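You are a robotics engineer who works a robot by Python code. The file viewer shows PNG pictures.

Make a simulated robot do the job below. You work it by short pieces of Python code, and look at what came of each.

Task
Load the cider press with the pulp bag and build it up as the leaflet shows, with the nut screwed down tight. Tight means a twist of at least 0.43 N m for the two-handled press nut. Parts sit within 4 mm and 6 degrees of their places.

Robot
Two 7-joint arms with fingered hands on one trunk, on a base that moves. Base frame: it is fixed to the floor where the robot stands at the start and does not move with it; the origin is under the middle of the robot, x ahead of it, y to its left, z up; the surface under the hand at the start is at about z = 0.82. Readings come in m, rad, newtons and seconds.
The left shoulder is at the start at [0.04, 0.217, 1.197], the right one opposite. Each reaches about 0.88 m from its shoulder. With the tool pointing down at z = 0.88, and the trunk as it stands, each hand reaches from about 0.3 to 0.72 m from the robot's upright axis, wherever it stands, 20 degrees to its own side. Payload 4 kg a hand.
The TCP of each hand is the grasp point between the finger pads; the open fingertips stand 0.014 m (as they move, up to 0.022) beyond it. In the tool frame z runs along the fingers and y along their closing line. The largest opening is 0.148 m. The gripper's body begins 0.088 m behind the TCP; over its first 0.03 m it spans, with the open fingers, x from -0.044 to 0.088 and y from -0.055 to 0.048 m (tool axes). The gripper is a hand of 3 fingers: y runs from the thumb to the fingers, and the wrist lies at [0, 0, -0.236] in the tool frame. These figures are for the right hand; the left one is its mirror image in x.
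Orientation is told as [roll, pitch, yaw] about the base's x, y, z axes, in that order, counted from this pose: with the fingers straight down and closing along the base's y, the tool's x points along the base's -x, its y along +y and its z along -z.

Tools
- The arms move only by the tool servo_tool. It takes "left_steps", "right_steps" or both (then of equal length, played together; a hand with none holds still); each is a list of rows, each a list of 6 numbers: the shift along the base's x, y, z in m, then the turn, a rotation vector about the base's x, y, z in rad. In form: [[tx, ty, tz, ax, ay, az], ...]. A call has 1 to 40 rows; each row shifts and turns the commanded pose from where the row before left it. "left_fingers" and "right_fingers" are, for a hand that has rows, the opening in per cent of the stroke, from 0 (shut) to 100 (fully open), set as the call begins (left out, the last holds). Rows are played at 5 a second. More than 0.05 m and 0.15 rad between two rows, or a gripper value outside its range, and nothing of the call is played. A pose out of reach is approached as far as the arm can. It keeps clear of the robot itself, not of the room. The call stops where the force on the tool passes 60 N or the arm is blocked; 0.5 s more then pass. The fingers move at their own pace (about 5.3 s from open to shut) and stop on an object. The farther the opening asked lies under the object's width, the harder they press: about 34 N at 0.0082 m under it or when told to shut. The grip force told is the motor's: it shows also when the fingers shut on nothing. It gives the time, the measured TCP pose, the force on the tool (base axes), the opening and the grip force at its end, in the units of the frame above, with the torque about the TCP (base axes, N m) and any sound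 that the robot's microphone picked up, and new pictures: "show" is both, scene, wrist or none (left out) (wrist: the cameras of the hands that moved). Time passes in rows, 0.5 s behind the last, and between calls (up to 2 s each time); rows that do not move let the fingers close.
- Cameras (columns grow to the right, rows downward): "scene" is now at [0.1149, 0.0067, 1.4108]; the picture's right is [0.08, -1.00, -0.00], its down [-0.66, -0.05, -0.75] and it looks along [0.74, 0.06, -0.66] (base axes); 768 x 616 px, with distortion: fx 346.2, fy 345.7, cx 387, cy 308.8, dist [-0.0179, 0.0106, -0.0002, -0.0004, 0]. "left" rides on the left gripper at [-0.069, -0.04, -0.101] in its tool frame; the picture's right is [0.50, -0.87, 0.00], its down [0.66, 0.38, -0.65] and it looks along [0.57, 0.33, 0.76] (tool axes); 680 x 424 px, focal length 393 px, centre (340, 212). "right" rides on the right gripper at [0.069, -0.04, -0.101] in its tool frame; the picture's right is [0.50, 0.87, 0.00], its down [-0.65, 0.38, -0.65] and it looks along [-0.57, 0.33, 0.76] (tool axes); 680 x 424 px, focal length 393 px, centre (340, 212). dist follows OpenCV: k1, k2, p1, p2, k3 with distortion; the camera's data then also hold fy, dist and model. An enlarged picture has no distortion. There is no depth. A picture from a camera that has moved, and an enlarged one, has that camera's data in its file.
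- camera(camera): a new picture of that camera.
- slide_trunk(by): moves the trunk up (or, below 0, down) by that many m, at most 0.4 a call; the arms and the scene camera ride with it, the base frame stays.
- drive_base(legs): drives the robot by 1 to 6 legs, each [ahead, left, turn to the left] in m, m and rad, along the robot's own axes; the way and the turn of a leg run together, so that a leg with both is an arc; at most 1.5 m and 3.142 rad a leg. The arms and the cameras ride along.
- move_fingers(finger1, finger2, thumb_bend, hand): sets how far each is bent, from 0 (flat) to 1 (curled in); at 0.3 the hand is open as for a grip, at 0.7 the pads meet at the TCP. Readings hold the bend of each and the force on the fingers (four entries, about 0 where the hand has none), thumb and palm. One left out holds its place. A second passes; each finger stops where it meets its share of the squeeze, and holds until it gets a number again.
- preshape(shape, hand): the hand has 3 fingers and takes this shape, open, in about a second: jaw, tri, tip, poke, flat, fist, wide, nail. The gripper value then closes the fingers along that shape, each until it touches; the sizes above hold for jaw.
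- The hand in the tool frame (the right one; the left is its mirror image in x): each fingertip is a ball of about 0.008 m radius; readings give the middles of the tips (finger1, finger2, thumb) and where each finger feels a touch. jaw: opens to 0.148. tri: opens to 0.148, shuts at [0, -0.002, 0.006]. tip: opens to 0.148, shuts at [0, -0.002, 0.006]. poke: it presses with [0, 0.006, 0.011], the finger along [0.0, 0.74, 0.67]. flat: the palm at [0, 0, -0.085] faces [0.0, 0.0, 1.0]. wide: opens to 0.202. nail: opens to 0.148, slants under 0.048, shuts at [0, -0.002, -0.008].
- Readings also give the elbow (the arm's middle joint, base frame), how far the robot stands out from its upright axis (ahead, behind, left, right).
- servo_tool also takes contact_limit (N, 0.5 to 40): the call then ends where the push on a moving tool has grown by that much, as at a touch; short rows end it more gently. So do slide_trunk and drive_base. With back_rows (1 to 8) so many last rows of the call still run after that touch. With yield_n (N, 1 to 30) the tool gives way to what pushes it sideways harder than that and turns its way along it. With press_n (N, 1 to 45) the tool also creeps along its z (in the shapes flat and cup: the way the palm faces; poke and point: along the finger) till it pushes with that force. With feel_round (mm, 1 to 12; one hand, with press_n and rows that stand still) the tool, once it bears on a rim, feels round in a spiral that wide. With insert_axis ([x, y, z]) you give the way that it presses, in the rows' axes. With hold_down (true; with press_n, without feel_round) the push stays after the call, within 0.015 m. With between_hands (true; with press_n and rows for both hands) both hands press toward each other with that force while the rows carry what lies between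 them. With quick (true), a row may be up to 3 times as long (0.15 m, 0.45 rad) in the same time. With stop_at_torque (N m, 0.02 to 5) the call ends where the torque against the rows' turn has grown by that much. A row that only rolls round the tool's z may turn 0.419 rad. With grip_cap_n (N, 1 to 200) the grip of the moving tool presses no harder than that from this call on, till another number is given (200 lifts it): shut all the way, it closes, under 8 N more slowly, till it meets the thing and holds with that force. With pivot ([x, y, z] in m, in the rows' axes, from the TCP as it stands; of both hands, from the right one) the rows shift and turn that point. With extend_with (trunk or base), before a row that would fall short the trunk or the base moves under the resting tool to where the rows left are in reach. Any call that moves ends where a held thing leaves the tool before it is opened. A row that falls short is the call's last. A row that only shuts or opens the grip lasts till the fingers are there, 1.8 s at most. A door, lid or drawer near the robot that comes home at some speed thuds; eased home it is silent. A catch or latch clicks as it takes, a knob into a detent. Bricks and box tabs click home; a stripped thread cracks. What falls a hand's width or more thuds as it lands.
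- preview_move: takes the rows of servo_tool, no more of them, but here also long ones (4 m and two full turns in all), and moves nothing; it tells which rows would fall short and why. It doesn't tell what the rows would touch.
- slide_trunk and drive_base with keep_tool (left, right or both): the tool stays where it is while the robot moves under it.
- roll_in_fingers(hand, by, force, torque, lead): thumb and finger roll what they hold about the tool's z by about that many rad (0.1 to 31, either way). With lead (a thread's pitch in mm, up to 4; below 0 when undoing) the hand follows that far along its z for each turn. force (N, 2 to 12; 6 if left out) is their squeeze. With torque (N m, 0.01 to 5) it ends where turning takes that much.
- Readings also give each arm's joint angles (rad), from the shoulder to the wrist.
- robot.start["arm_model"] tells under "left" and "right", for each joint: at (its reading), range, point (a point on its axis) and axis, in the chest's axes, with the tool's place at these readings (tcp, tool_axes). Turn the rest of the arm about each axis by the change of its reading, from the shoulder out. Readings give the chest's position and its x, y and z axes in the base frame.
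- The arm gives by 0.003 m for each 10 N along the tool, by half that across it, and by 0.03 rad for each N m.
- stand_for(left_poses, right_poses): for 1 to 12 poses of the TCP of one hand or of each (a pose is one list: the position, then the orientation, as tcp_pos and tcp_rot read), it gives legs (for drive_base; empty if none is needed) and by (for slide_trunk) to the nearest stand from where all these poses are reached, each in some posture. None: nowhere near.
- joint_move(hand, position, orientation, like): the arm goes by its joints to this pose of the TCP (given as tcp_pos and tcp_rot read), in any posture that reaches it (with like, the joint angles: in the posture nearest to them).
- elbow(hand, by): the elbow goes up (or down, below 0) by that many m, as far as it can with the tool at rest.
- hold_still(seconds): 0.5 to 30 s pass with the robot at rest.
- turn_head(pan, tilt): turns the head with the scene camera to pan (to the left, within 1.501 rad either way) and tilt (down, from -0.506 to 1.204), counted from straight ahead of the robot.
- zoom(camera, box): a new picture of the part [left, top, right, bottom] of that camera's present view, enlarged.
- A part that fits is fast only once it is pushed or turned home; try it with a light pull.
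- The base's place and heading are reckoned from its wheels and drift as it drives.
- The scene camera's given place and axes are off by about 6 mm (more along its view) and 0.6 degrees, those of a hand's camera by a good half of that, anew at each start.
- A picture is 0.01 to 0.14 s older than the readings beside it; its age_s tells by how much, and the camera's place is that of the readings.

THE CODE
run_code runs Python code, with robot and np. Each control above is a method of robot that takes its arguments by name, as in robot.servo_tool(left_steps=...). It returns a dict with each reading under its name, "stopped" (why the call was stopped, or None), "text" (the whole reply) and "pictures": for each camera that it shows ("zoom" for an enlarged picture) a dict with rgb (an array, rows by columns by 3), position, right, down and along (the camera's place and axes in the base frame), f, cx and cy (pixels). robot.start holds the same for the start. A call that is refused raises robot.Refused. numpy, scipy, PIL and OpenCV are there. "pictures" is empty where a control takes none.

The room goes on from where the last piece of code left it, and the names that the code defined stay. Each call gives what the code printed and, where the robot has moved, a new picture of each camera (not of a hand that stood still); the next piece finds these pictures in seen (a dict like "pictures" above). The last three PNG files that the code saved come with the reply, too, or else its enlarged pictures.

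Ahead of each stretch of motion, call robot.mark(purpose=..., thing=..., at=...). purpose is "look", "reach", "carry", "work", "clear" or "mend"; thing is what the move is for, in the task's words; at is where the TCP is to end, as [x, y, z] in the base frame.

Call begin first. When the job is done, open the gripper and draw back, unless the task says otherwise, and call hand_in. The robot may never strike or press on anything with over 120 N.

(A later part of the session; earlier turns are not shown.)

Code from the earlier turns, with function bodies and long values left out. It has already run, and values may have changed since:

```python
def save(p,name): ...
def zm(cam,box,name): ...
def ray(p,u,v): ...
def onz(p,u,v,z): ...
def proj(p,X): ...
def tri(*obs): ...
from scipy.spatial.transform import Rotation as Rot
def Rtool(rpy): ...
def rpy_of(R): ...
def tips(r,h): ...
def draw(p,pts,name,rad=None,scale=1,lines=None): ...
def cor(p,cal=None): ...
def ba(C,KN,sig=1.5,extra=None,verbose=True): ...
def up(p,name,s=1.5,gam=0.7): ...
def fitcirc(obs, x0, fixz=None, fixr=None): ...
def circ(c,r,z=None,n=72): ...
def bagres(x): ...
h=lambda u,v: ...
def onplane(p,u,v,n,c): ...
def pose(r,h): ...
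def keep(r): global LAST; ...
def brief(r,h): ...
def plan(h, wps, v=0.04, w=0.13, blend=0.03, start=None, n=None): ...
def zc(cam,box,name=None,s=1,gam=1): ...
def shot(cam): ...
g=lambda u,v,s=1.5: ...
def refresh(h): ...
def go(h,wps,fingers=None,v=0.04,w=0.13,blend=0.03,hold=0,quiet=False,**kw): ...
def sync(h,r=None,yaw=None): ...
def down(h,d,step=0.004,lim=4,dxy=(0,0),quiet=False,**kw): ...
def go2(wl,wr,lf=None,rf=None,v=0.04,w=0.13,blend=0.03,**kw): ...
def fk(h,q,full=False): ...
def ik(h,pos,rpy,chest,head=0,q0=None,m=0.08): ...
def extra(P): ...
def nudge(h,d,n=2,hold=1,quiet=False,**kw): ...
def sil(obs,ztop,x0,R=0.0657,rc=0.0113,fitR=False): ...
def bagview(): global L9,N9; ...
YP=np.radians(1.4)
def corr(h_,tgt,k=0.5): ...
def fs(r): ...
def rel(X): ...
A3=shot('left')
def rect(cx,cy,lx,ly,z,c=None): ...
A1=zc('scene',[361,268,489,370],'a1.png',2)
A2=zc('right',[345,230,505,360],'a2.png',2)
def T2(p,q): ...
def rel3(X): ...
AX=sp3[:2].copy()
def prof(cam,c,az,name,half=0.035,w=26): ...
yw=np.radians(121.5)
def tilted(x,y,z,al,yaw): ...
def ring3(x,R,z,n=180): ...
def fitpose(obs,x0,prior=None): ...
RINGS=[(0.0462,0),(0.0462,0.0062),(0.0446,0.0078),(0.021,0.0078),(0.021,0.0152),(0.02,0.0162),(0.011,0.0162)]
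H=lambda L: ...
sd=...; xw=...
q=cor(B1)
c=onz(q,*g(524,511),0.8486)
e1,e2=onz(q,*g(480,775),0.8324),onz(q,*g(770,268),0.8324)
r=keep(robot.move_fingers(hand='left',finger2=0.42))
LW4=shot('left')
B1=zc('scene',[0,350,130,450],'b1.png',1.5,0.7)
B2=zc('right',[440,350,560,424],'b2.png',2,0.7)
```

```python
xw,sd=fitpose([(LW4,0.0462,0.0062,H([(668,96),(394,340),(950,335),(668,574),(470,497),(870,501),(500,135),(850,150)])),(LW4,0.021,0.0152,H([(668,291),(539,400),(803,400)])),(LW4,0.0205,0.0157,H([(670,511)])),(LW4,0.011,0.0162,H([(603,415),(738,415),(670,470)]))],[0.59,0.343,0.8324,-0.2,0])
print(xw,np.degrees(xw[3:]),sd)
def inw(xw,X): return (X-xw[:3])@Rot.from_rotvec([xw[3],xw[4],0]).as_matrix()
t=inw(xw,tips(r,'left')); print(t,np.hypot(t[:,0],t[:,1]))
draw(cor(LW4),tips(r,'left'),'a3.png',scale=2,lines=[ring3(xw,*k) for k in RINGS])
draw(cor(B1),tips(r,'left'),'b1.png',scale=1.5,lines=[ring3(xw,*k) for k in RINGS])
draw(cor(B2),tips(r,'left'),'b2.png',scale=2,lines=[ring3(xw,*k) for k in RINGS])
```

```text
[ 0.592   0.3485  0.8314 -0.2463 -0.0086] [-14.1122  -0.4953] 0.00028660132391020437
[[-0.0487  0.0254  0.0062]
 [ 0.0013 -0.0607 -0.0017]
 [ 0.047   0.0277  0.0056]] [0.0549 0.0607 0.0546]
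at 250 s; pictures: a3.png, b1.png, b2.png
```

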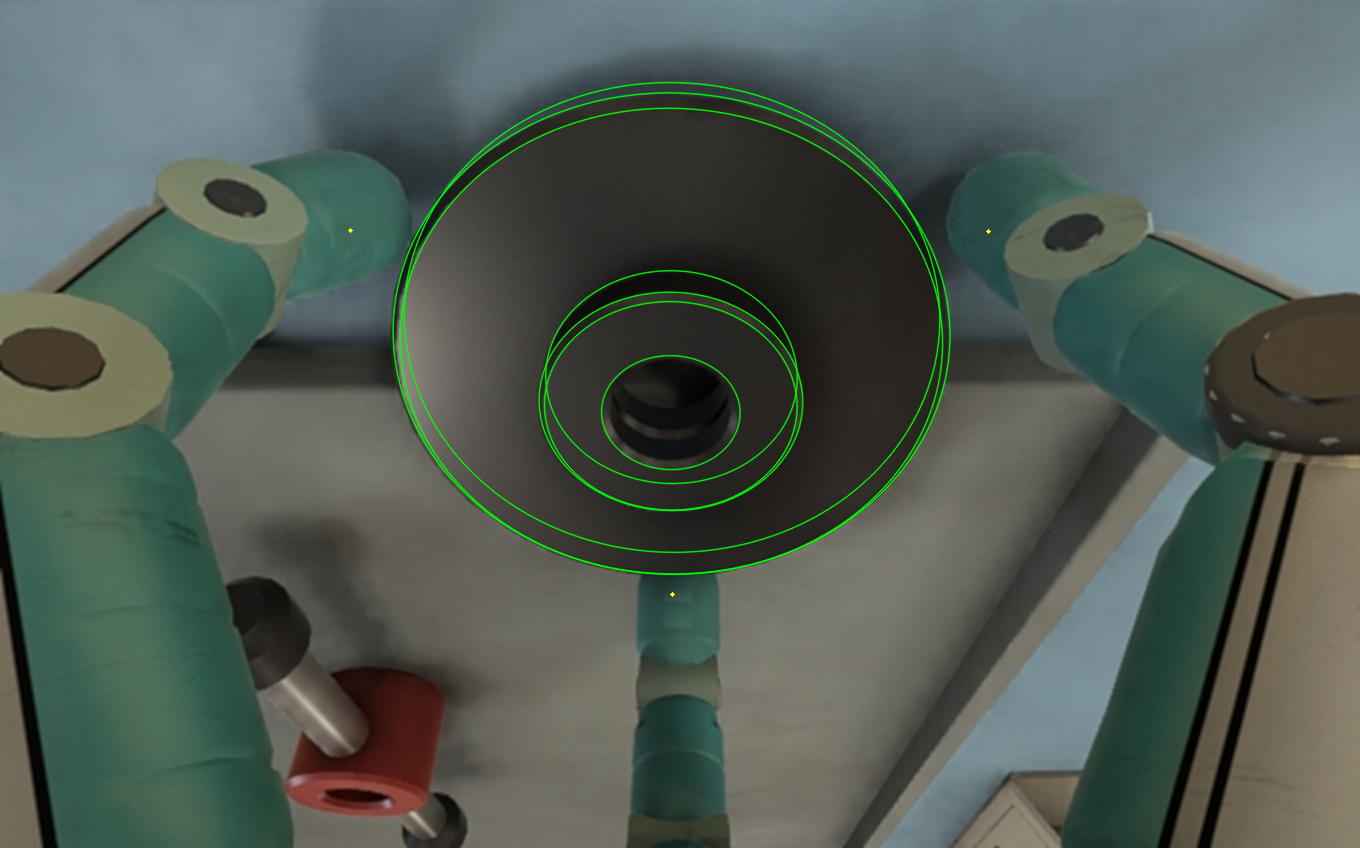

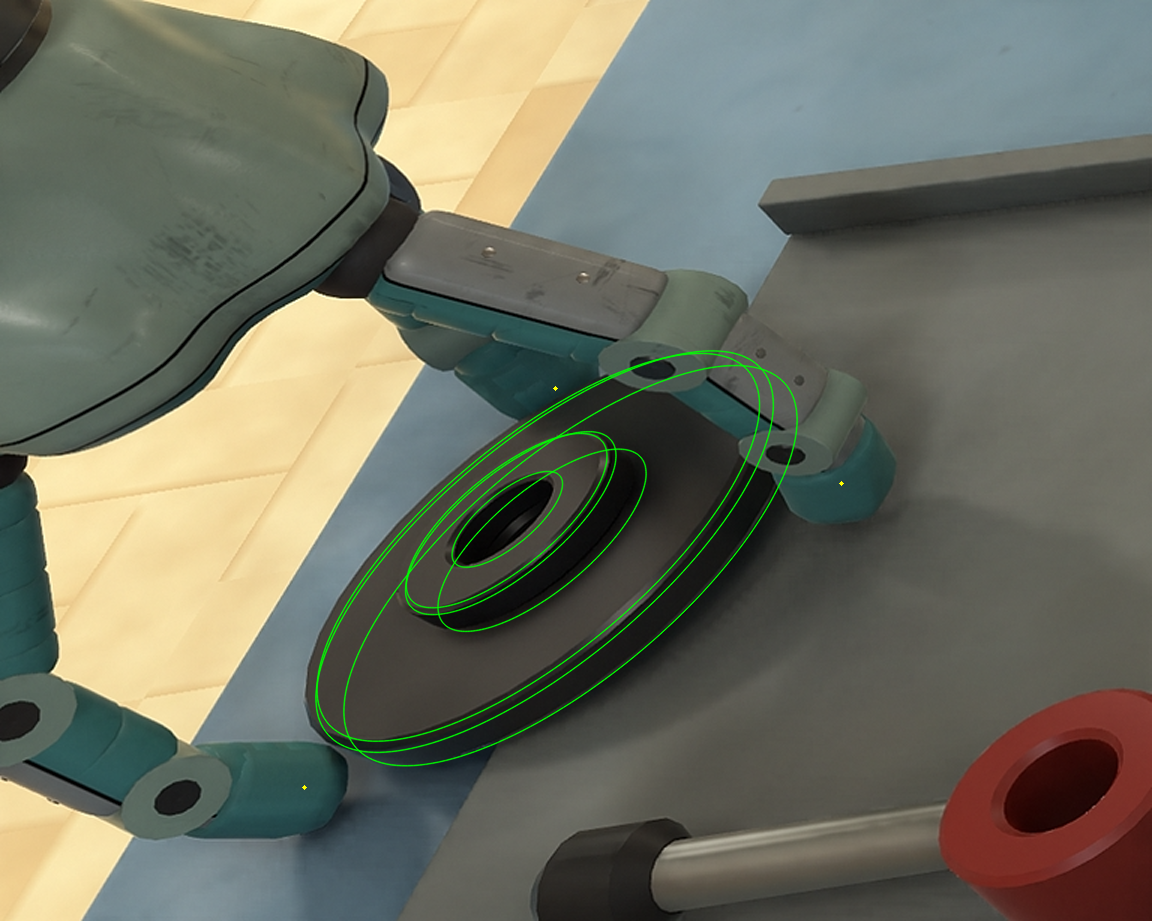

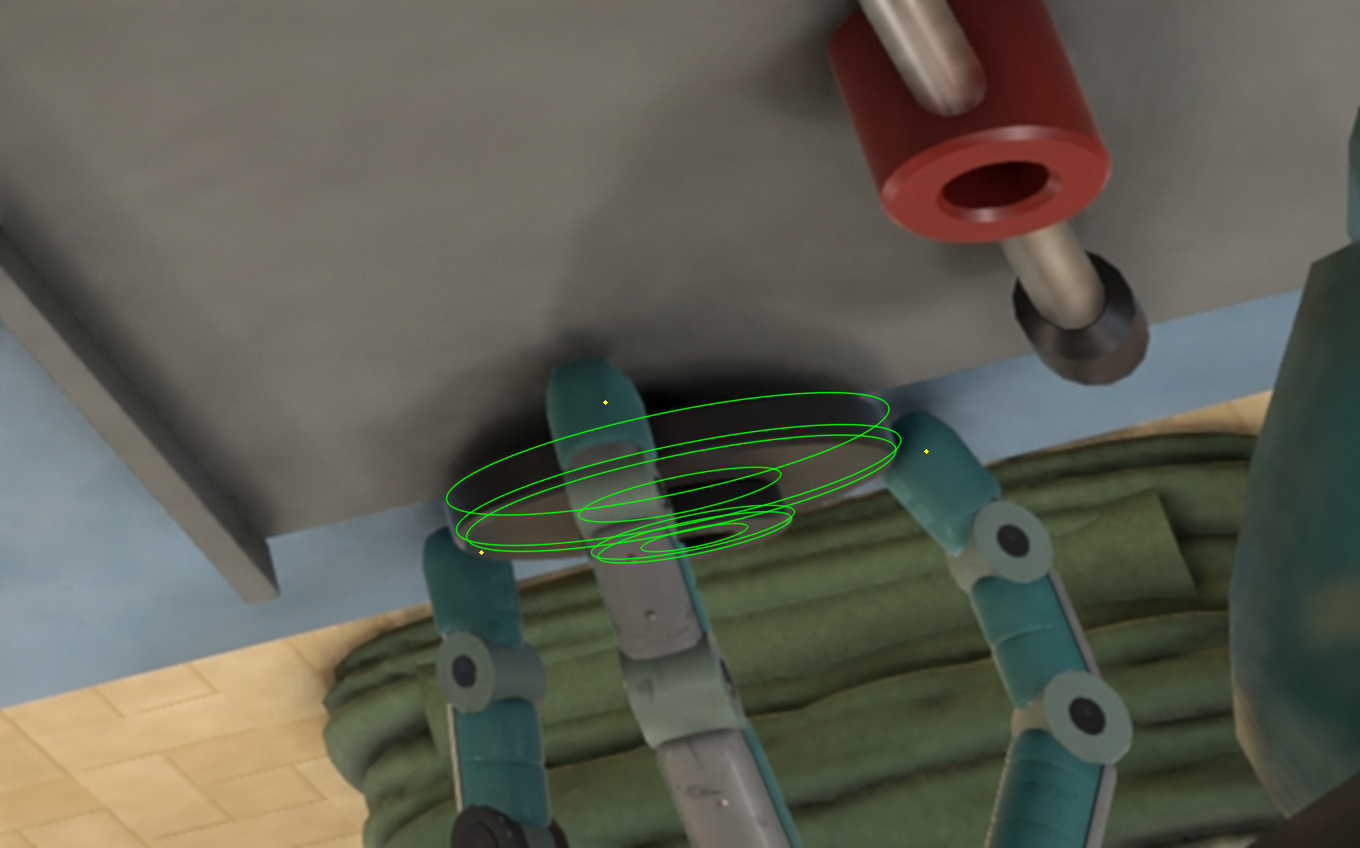

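```python
r=go('left',[tilted(0.5915,0.3495,0.8403,11.5,yw)],fingers=46,v=0.002,w=0.03,blend=0.0005,quiet=True); print(r['left_tcp_pos'],r['left_finger forces'],r['left_ft_force'],r['left_opening'])
r=nudge('left',[0,0,0],n=1,hold=1,left_fingers=36,grip_cap_n=8)
print(inw(xw,tips(r,'left')))
LW4=shot('left'); up(LW4,'a3.png',2,0.8)
B1=zc('scene',[0,350,130,450],'b1.png',1.5,0.7)
B2=zc('right',[440,350,560,424],'b2.png',2,0.7)
```

```text
[0.5937, 0.3504, 0.841] [2.4, 0.1, 0.1, 0.0, 0.1, 0.1] [0.1, 0.0, 2.6] 0.0913
t 252.6 stopped None
  tcp_pos [0.592, 0.3512, 0.8407]
  tcp_rot [0.108, 0.171, 2.129]
  ft_force [-0.7, -0.3, 2.9]
  moment [0.04, 0.07, 0.0]
  opening 0.0835
  gripper_force 7.9
  bend [0.47, 0.47, 0.48]
  finger forces [8.4, 7.2, 0.0, 0.0, 6.1, 0.1]
  fingertips [[-0.044, 0.0253, 0.0065], [0.045, 0.0248, 0.0058], [-0.0005, -0.0491, 0.0062]]
  joint angles [1.3, 1.314, -1.679, 0.953, -1.635, 1.506, -0.12]
  elbow [0.3303, 0.3248, 1.1626]
  | left joints allow a turn about the tool's z of: [2.793, -3.142] | left_mean force: [0.03, -0.05, 1.96] | left_touch: [[-0.0412, 0.0229, 0.008], [0.0394, 0.0215, 0.0062], [0.0003, -0.0425, 0.0058]]
[[-0.0445  0.0249  0.0047]
 [ 0.0024 -0.0507  0.0016]
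 [ 0.0416  0.0267  0.0042]]
at 253 s; pictures: scene, a3.png, b1.png, b2.png
```

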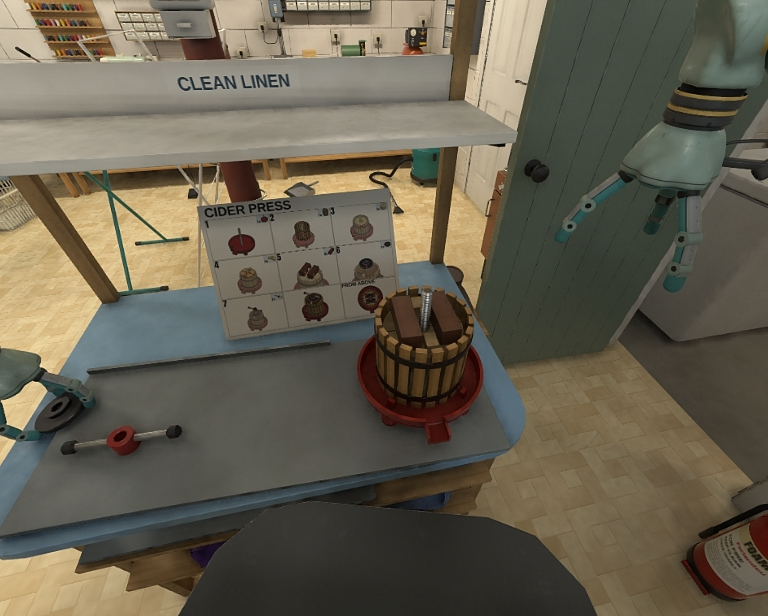

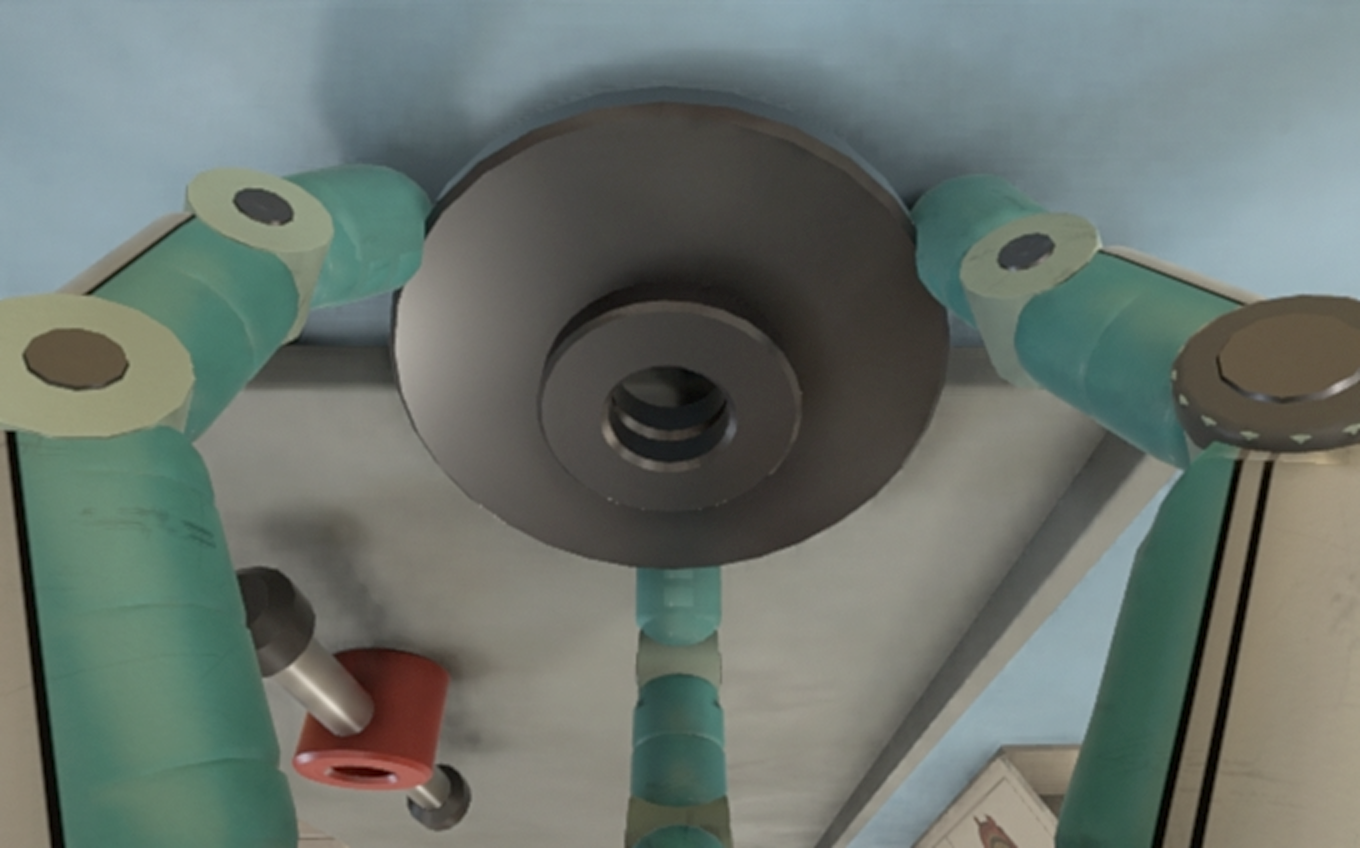

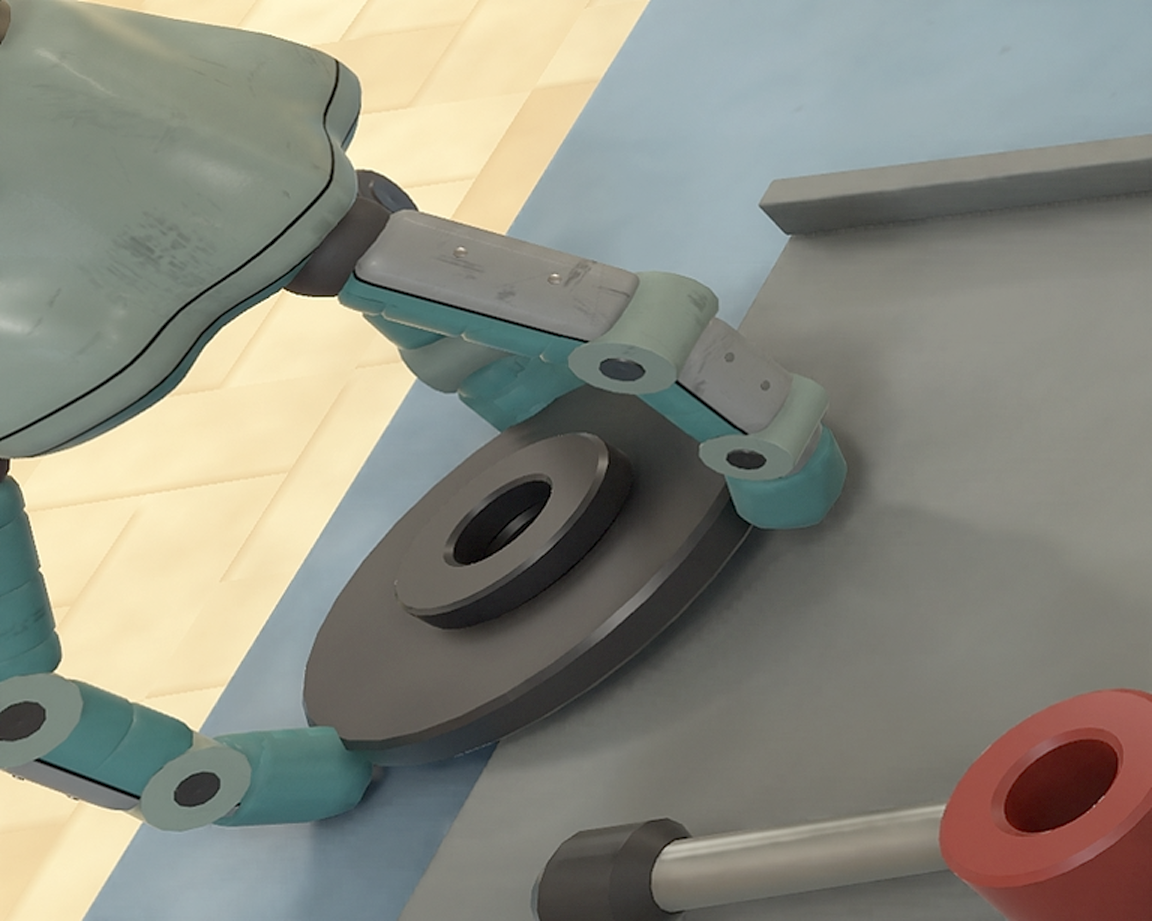

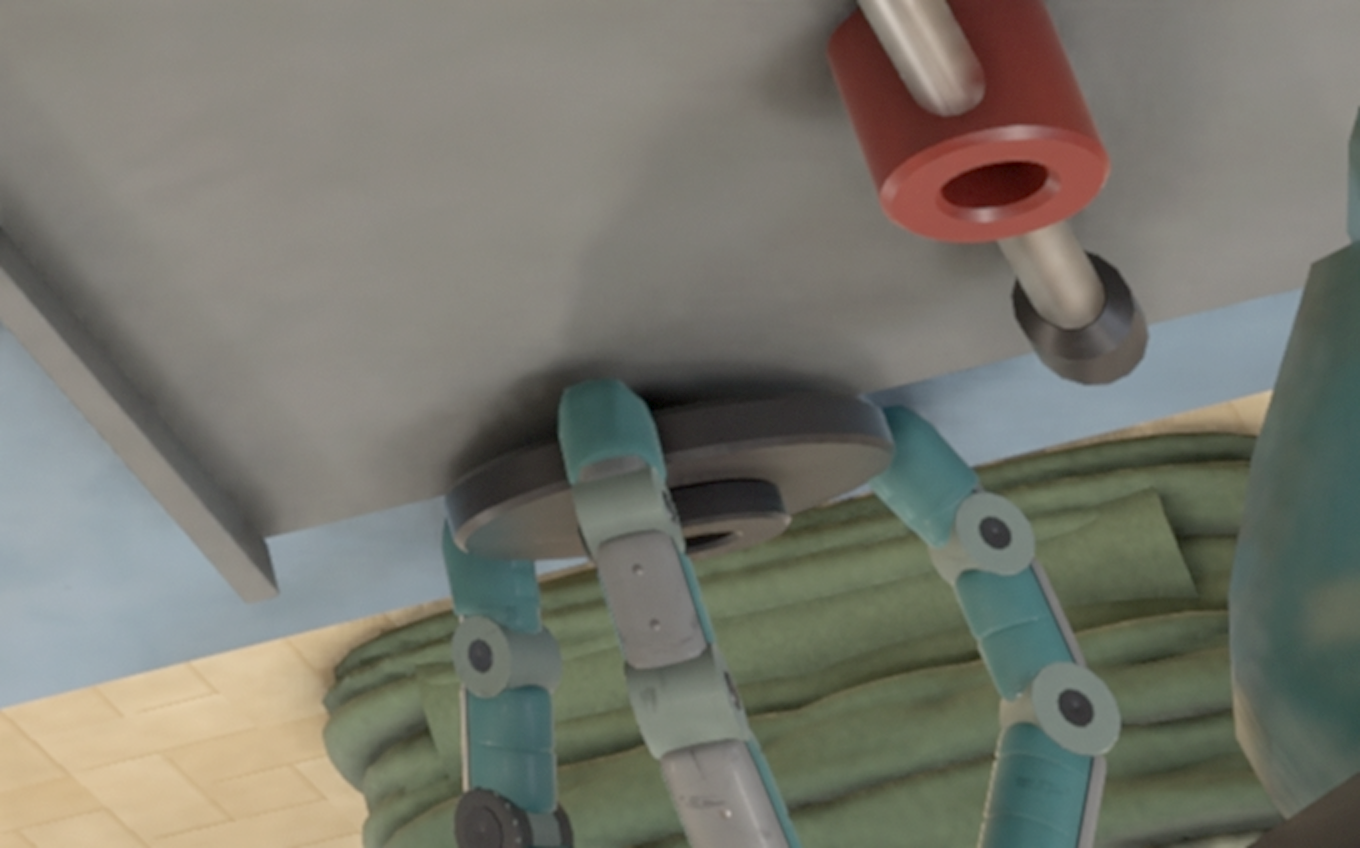

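```python
robot.mark(purpose='carry',thing='washer',at=[AX[0],AX[1],1.044])
r=nudge('left',[0,0.0005,0.003],n=3,hold=0,grip_cap_n=16,quiet=True); print(r['left_finger forces'],r['left_ft_force'],r['left_opening'])
if not r['stopped']:
    r=go('left',[tilted(0.592,0.348,0.857,9,yw),tilted(0.592,0.315,0.878,-1,yw)],v=0.012,w=0.06,blend=0.005,hold=2)
LW5=shot('left'); up(LW5,'a3.png',2,0.8)
B1=zc('scene',[0,330,130,430],'b1.png',1.5,0.7)
```

```text
[14.7, 13.4, 0.1, 0.1, 13.6, 0.0] [-0.3, 0.0, -5.6] 0.0822
t 255.7 stopped None
  tcp_pos [0.5943, 0.316, 0.8789]
  tcp_rot [-0.005, -0.01, 2.119]
  ft_force [0.4, 0.3, -4.5]
  moment [0.0, 0.01, 0.02]
  opening 0.0822
  gripper_force 15.7
  bend [0.47, 0.47, 0.48]
  finger forces [14.5, 13.9, 0.0, 0.0, 13.4, 0.0]
  fingertips [[-0.0434, 0.0253, 0.0059], [0.045, 0.0248, 0.0058], [-0.0002, -0.0482, 0.0056]]
  joint angles [1.487, 1.37, -1.745, 1.346, -2.004, 1.569, 0.281]
  elbow [0.3166, 0.3357, 1.1856]
  | left joints allow a turn about the tool's z of: [3.316, -2.618] | left_mean force: [-0.27, 0.07, -4.62] | left_touch: [[-0.0388, 0.0231, 0.0056], [0.0392, 0.0219, 0.0052], [0.0003, -0.0427, 0.0064]]
  cmd [ 0.592   0.315   0.878  -0.0088 -0.0151  2.1206]
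at 256 s; pictures: scene, left, a3.png, b1.png
```

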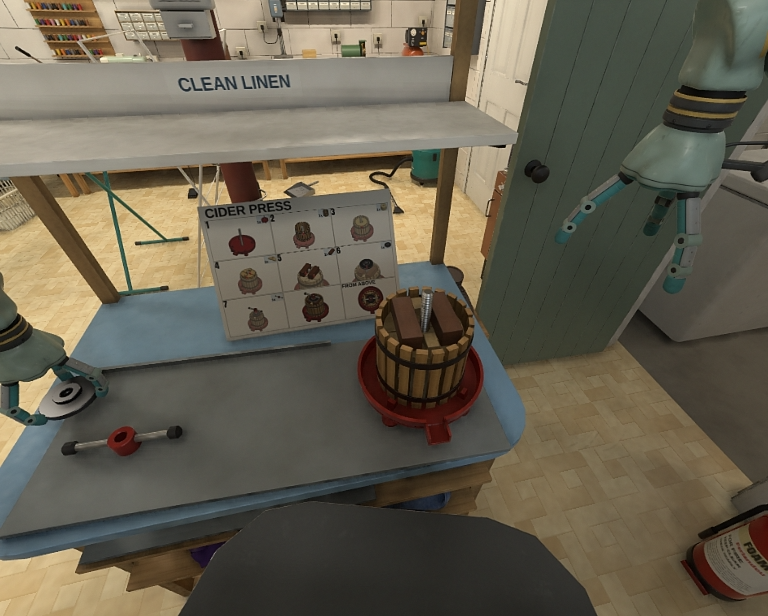

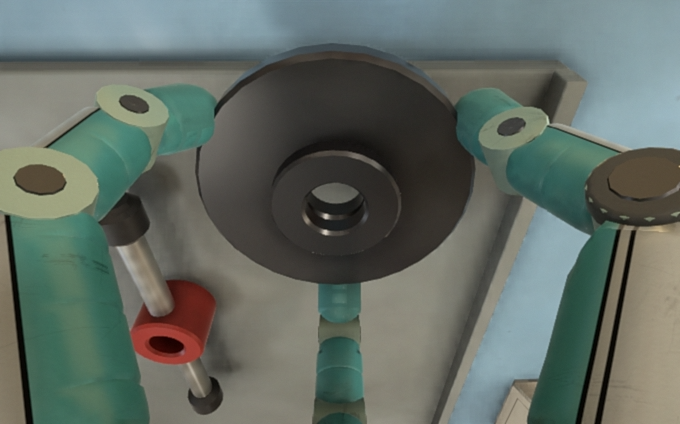

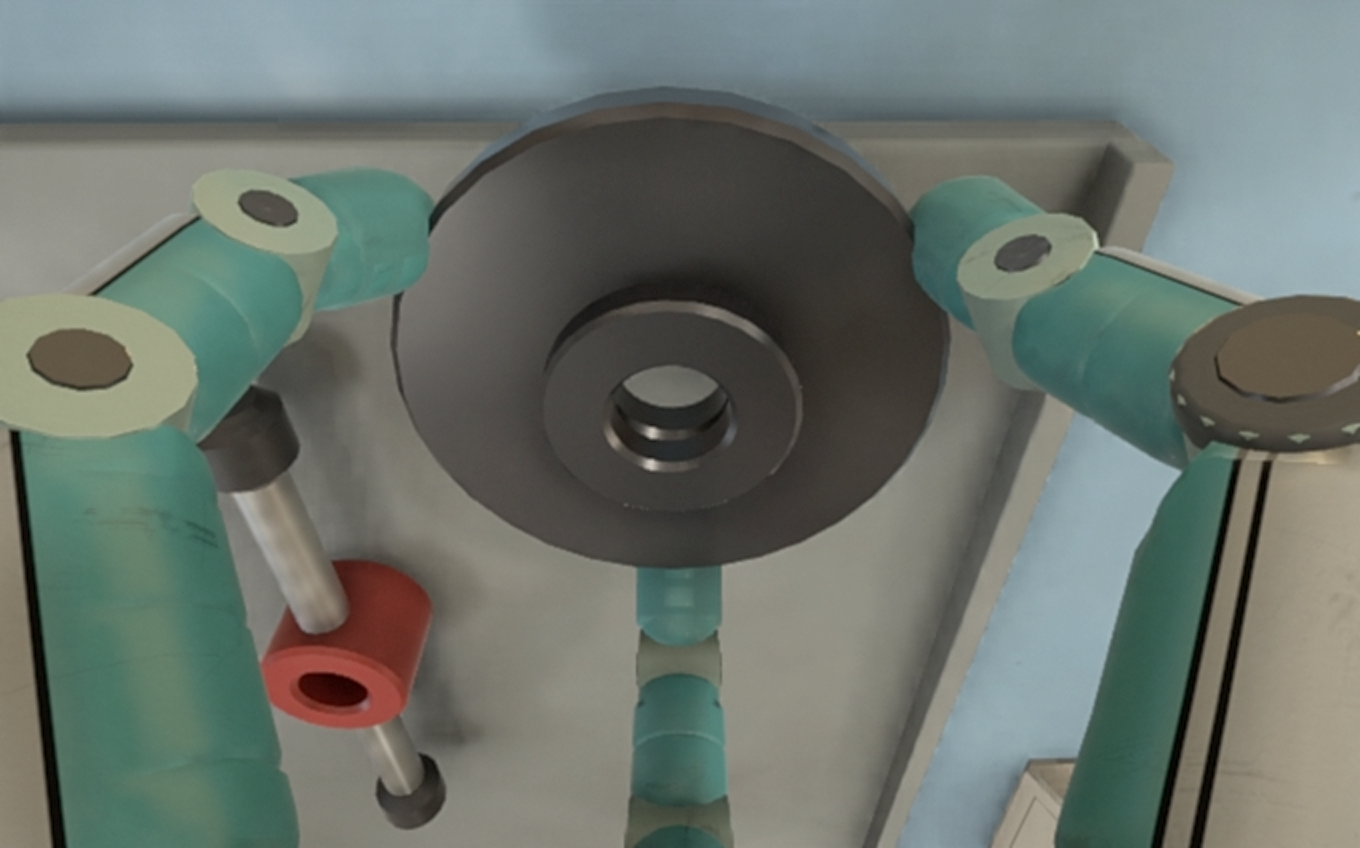

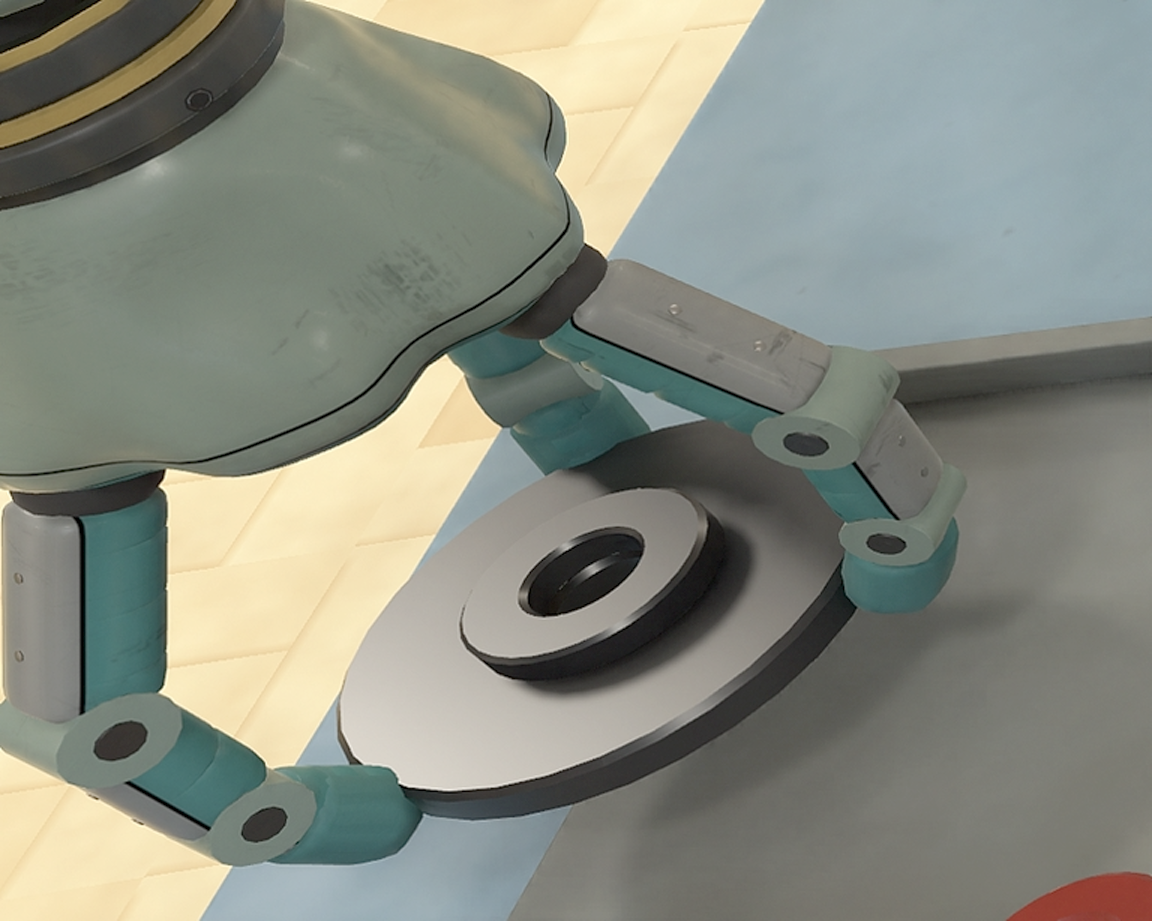

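```python
xw,sd=fitpose([(LW5,0.0462,0,H([(668,86)])),(LW5,0.0462,0.0062,H([(668,102),(392,345),(950,340),(668,568),(470,498),(870,498)])),(LW5,0.021,0.0152,H([(668,299),(542,405),(803,405)])),(LW5,0.0205,0.0157,H([(672,510)])),(LW5,0.011,0.0162,H([(603,420),(738,420),(670,471)]))],[0.594,0.316,0.87,0,0])
print(xw,np.degrees(xw[3:]),sd)
Tp=np.array(r['left_tcp_pos']); Rt=Rtool(r['left_tcp_rot'])
w_t=Rt.T@(xw[:3]-Tp); n_t=Rt.T@Rot.from_rotvec([xw[3],xw[4],0]).apply([0,0,1]); print('in tool',w_t,n_t)
def level(n_t,yaw,k=1):
    n=Rtool([0,0,yaw])@n_t; e=(Rot.from_rotvec(k*np.cross(n,[0,0,1]))*Rot.from_euler('z',yaw)).as_euler('xyz'); e[2]+=2*np.pi*np.round((yaw-e[2])/(2*np.pi)); return e
ew=level(n_t,np.pi+YP,0.7); ow=Rtool(ew)@w_t; print(ew,ow)
TW=np.r_[AX,1.083]-ow; print(TW)
if np.abs(ew[:2]).max()<0.06:
    robot.mark(purpose='carry',thing='washer',at=[TW[0],TW[1],1.044])
    r=go('left',[[0.585,0.24,0.94,*ew[:2],yw+0.1],[0.565,-0.10,1.112,*ew[:2],ew[2]-0.25],[TW[0],TW[1]+0.004,1.118,*ew]],v=0.03,blend=0.03,quiet=True)
    if not r['stopped']: r=go('left',[[*TW,*ew]],v=0.008,blend=0.003,hold=1)
def look3(extra=[],zc_=1.07):
    global A1,A2,A3
    L=[circ(AX,0.009,1.071),np.array([[*AX,1.0],[*AX,1.13]])]+extra
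    uv=proj(cor(shot('scene')),np.array([[*AX,zc_]]))[0]; A1=zc('scene',[uv[0]-64,uv[1]-51,uv[0]+64,uv[1]+51])
    uv=proj(cor(shot('right')),np.array([[*AX,zc_]]))[0]; uv[1]=min(uv[1],424-50); A2=zc('right',[uv[0]-80,uv[1]-50,uv[0]+80,uv[1]+50])
    A3=shot('left')
    draw(cor(A1),[],'a1.png',scale=1.5,lines=L); draw(cor(A2),[],'a2.png',scale=2,lines=L); draw(cor(A3),[],'a3.png',scale=2,lines=L)
look3()
```

```text
[ 0.593   0.3166  0.8694 -0.0389  0.0113] [-2.2285  0.6449] 0.00018443879363238714
in tool [-0.0011  0.0008  0.0096] [-0.0373 -0.0349 -0.9987]
[-0.0244 -0.0261  3.1663] [-0.0013 -0.0006 -0.0095]
[ 0.5637 -0.3301  1.0925]
t 263.9 stopped None
  tcp_pos [0.5638, -0.3299, 1.0926]
  tcp_rot [-0.026, -0.026, -3.119]
  ft_force [0.4, 0.9, -5.6]
  moment [0.01, 0.04, 0.03]
  opening 0.0818
  gripper_force 16.1
  bend [0.47, 0.47, 0.49]
  finger forces [15.3, 15.0, 0.0, 0.0, 12.9, 0.0]
  fingertips [[-0.0432, 0.0261, 0.0056], [0.045, 0.0248, 0.0058], [-0.0002, -0.0482, 0.0056]]
  joint angles [1.775, 0.072, -1.456, 1.237, -2.197, 2.234, 2.215]
  elbow [0.4892, -0.0685, 1.2737]
  | left joints allow a turn about the tool's z of: [5.236, -1.047] | left_touch: [[-0.0393, 0.023, 0.006], [0.039, 0.0228, 0.0055], [0.0001, -0.0429, 0.0065]]
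  cmd [ 0.5637 -0.3301  1.0925 -0.0244 -0.0261  3.1663]
at 264 s; pictures: scene, left, a1.png, a2.png, a3.png
```

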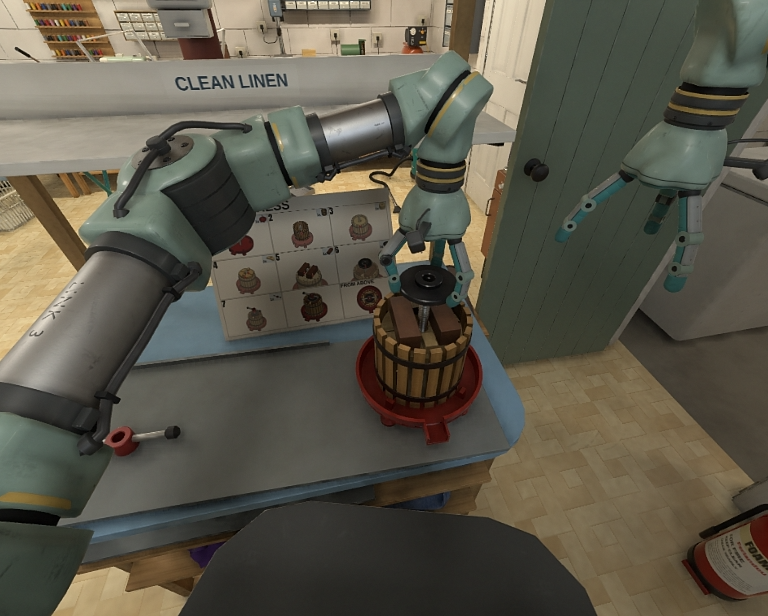

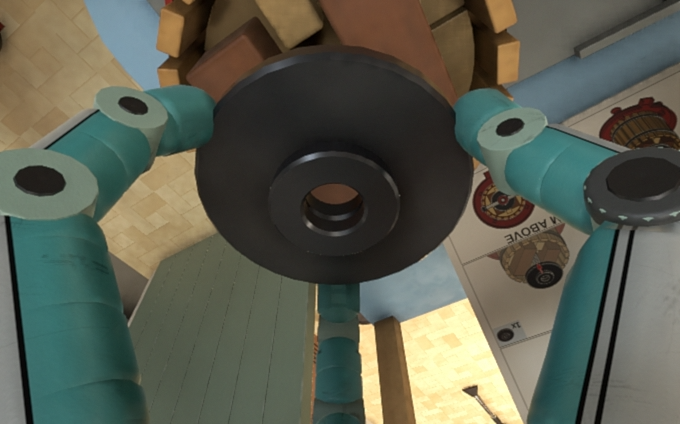

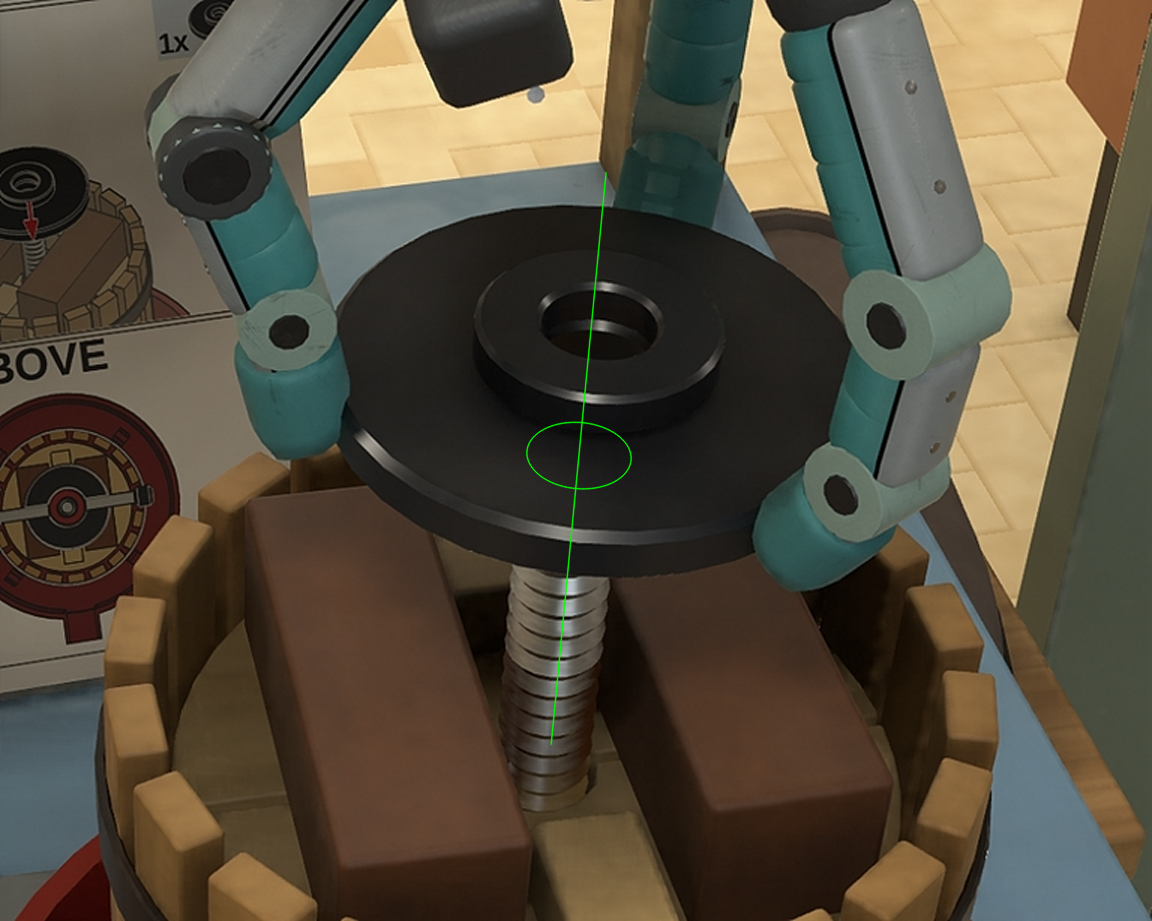

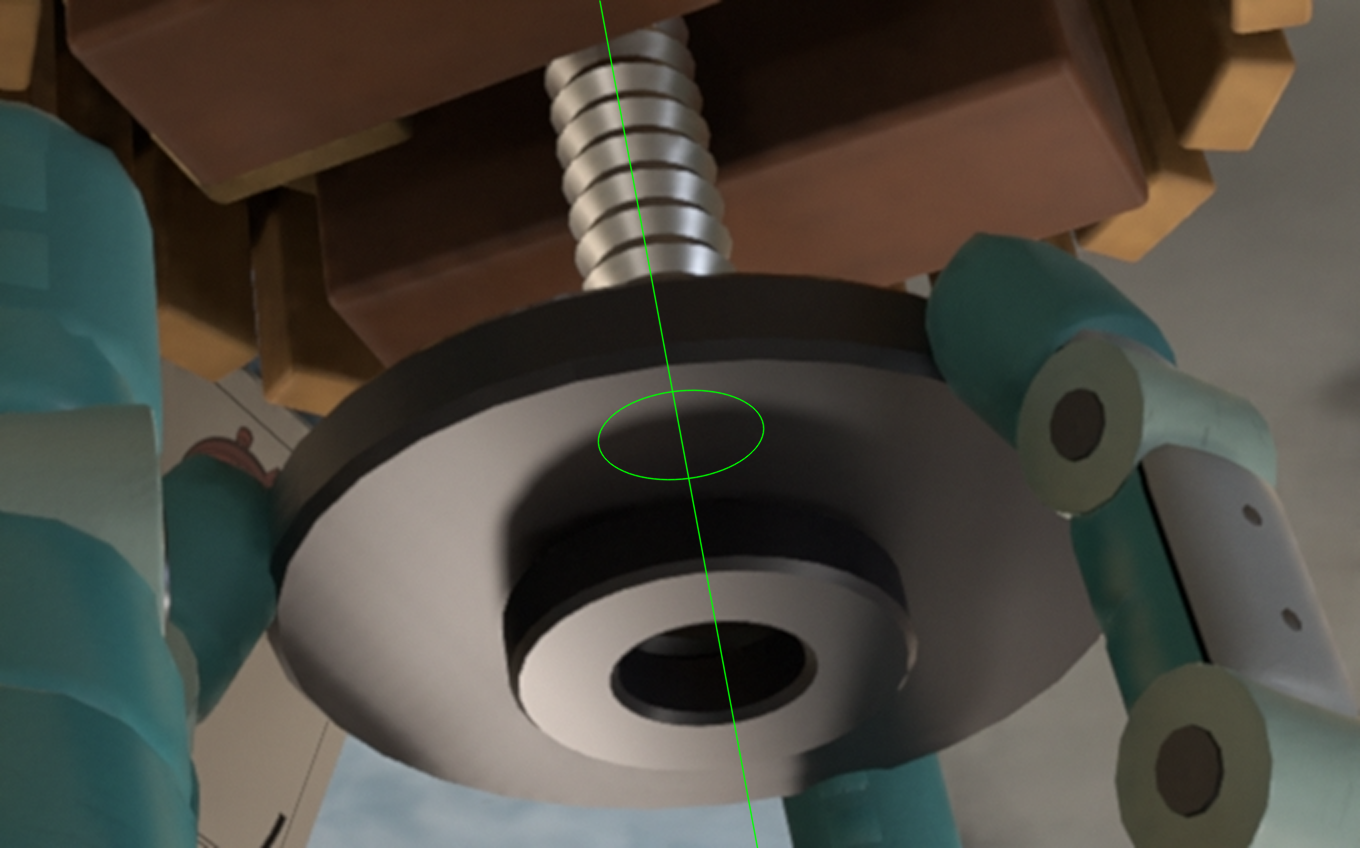

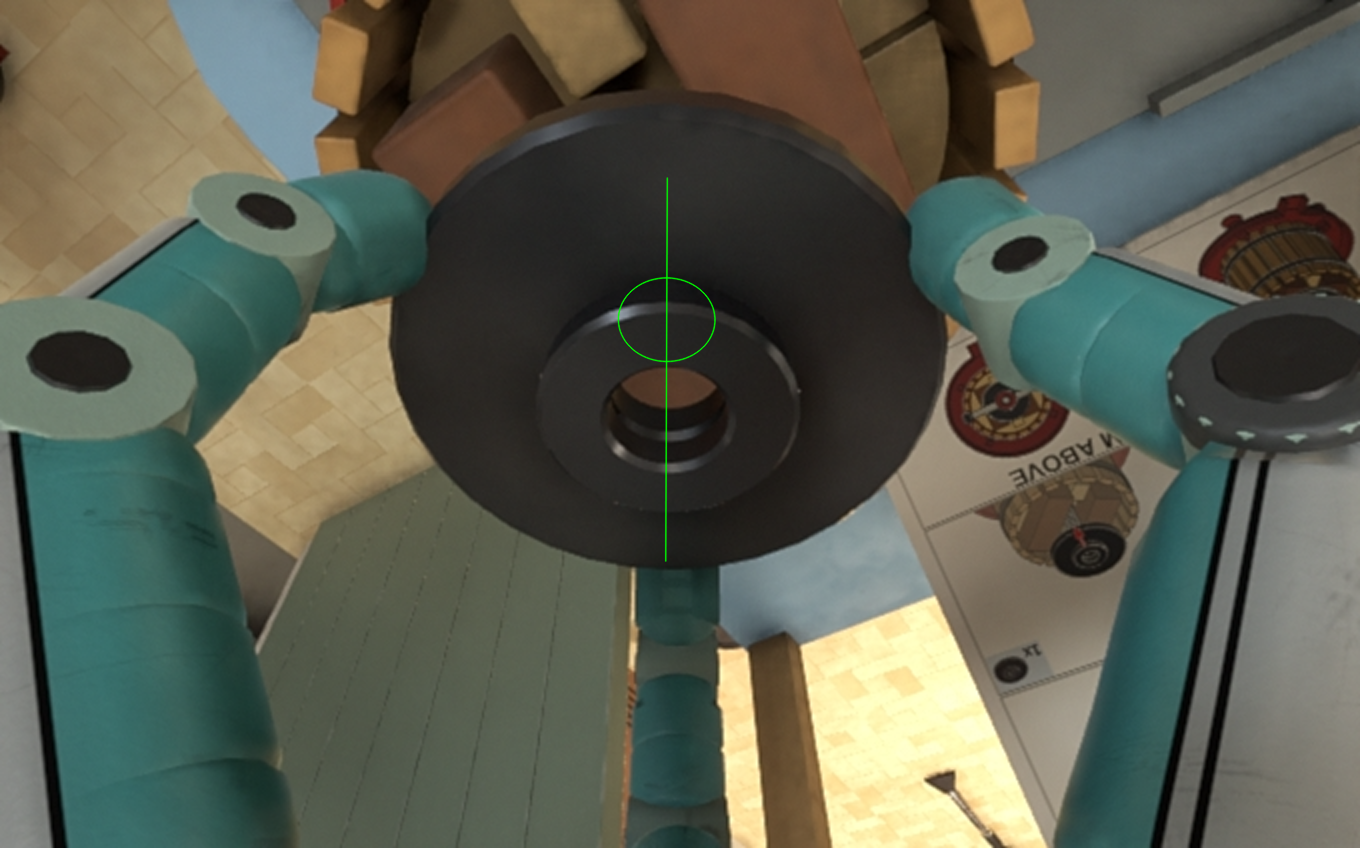

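```python
G=lambda L:[g(*p) for p in L]
xw,sd=fitpose([(A1,0.0462,0.0062,G([(585,206),(420,243),(780,258),(352,440),(450,512),(600,543),(700,536)])),(A1,0.0462,0,G([(610,577),(450,546)])),(A1,0.021,0.0152,G([(474,325),(726,335),(595,405)])),(A1,0.011,0.0162,G([(538,318),(664,322),(603,281)])),
 (A2,0.0462,0,H([(750,273),(500,320),(340,405)])),(A2,0.0446,0.0078,H([(750,359),(500,405),(340,510)])),(A2,0.0462,0.0062,H([(620,809),(400,762),(1000,722)])),(A2,0.02,0.0162,H([(740,569),(518,690),(690,769)])),(A2,0.011,0.0162,H([(611,682),(817,665),(705,726),(725,621)]))],[*AX,1.083,0,0])
print(xw,np.degrees(xw[3:]),sd)
def axis_from(obs):
    A=[];b=[]
    for p,uv in obs:
        o,d=ray(cor(p),*uv); n=np.array([-d[1],d[0]]); n/=np.linalg.norm(n); A.append(n); b.append(n@o[:2])
    return np.linalg.lstsq(np.array(A),np.array(b),rcond=None)[0]
axn=axis_from([(A1,g(557.5,610)),(A2,h(653,245))]); print(axn,'offset',xw[:2]-axn)
draw(cor(A1),[],'a1.png',scale=1.5,lines=[ring3(xw,*k) for k in RINGS]); draw(cor(A2),[],'a2.png',scale=2,lines=[ring3(xw,*k) for k in RINGS])
```

```text
[ 0.563  -0.3324  1.0835  0.0156 -0.0095] [ 0.8927 -0.5452] 0.000751236375885705
[ 0.5618 -0.3295] offset [ 0.0012 -0.003 ]
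at 264 s; pictures: a1.png, a2.png
```

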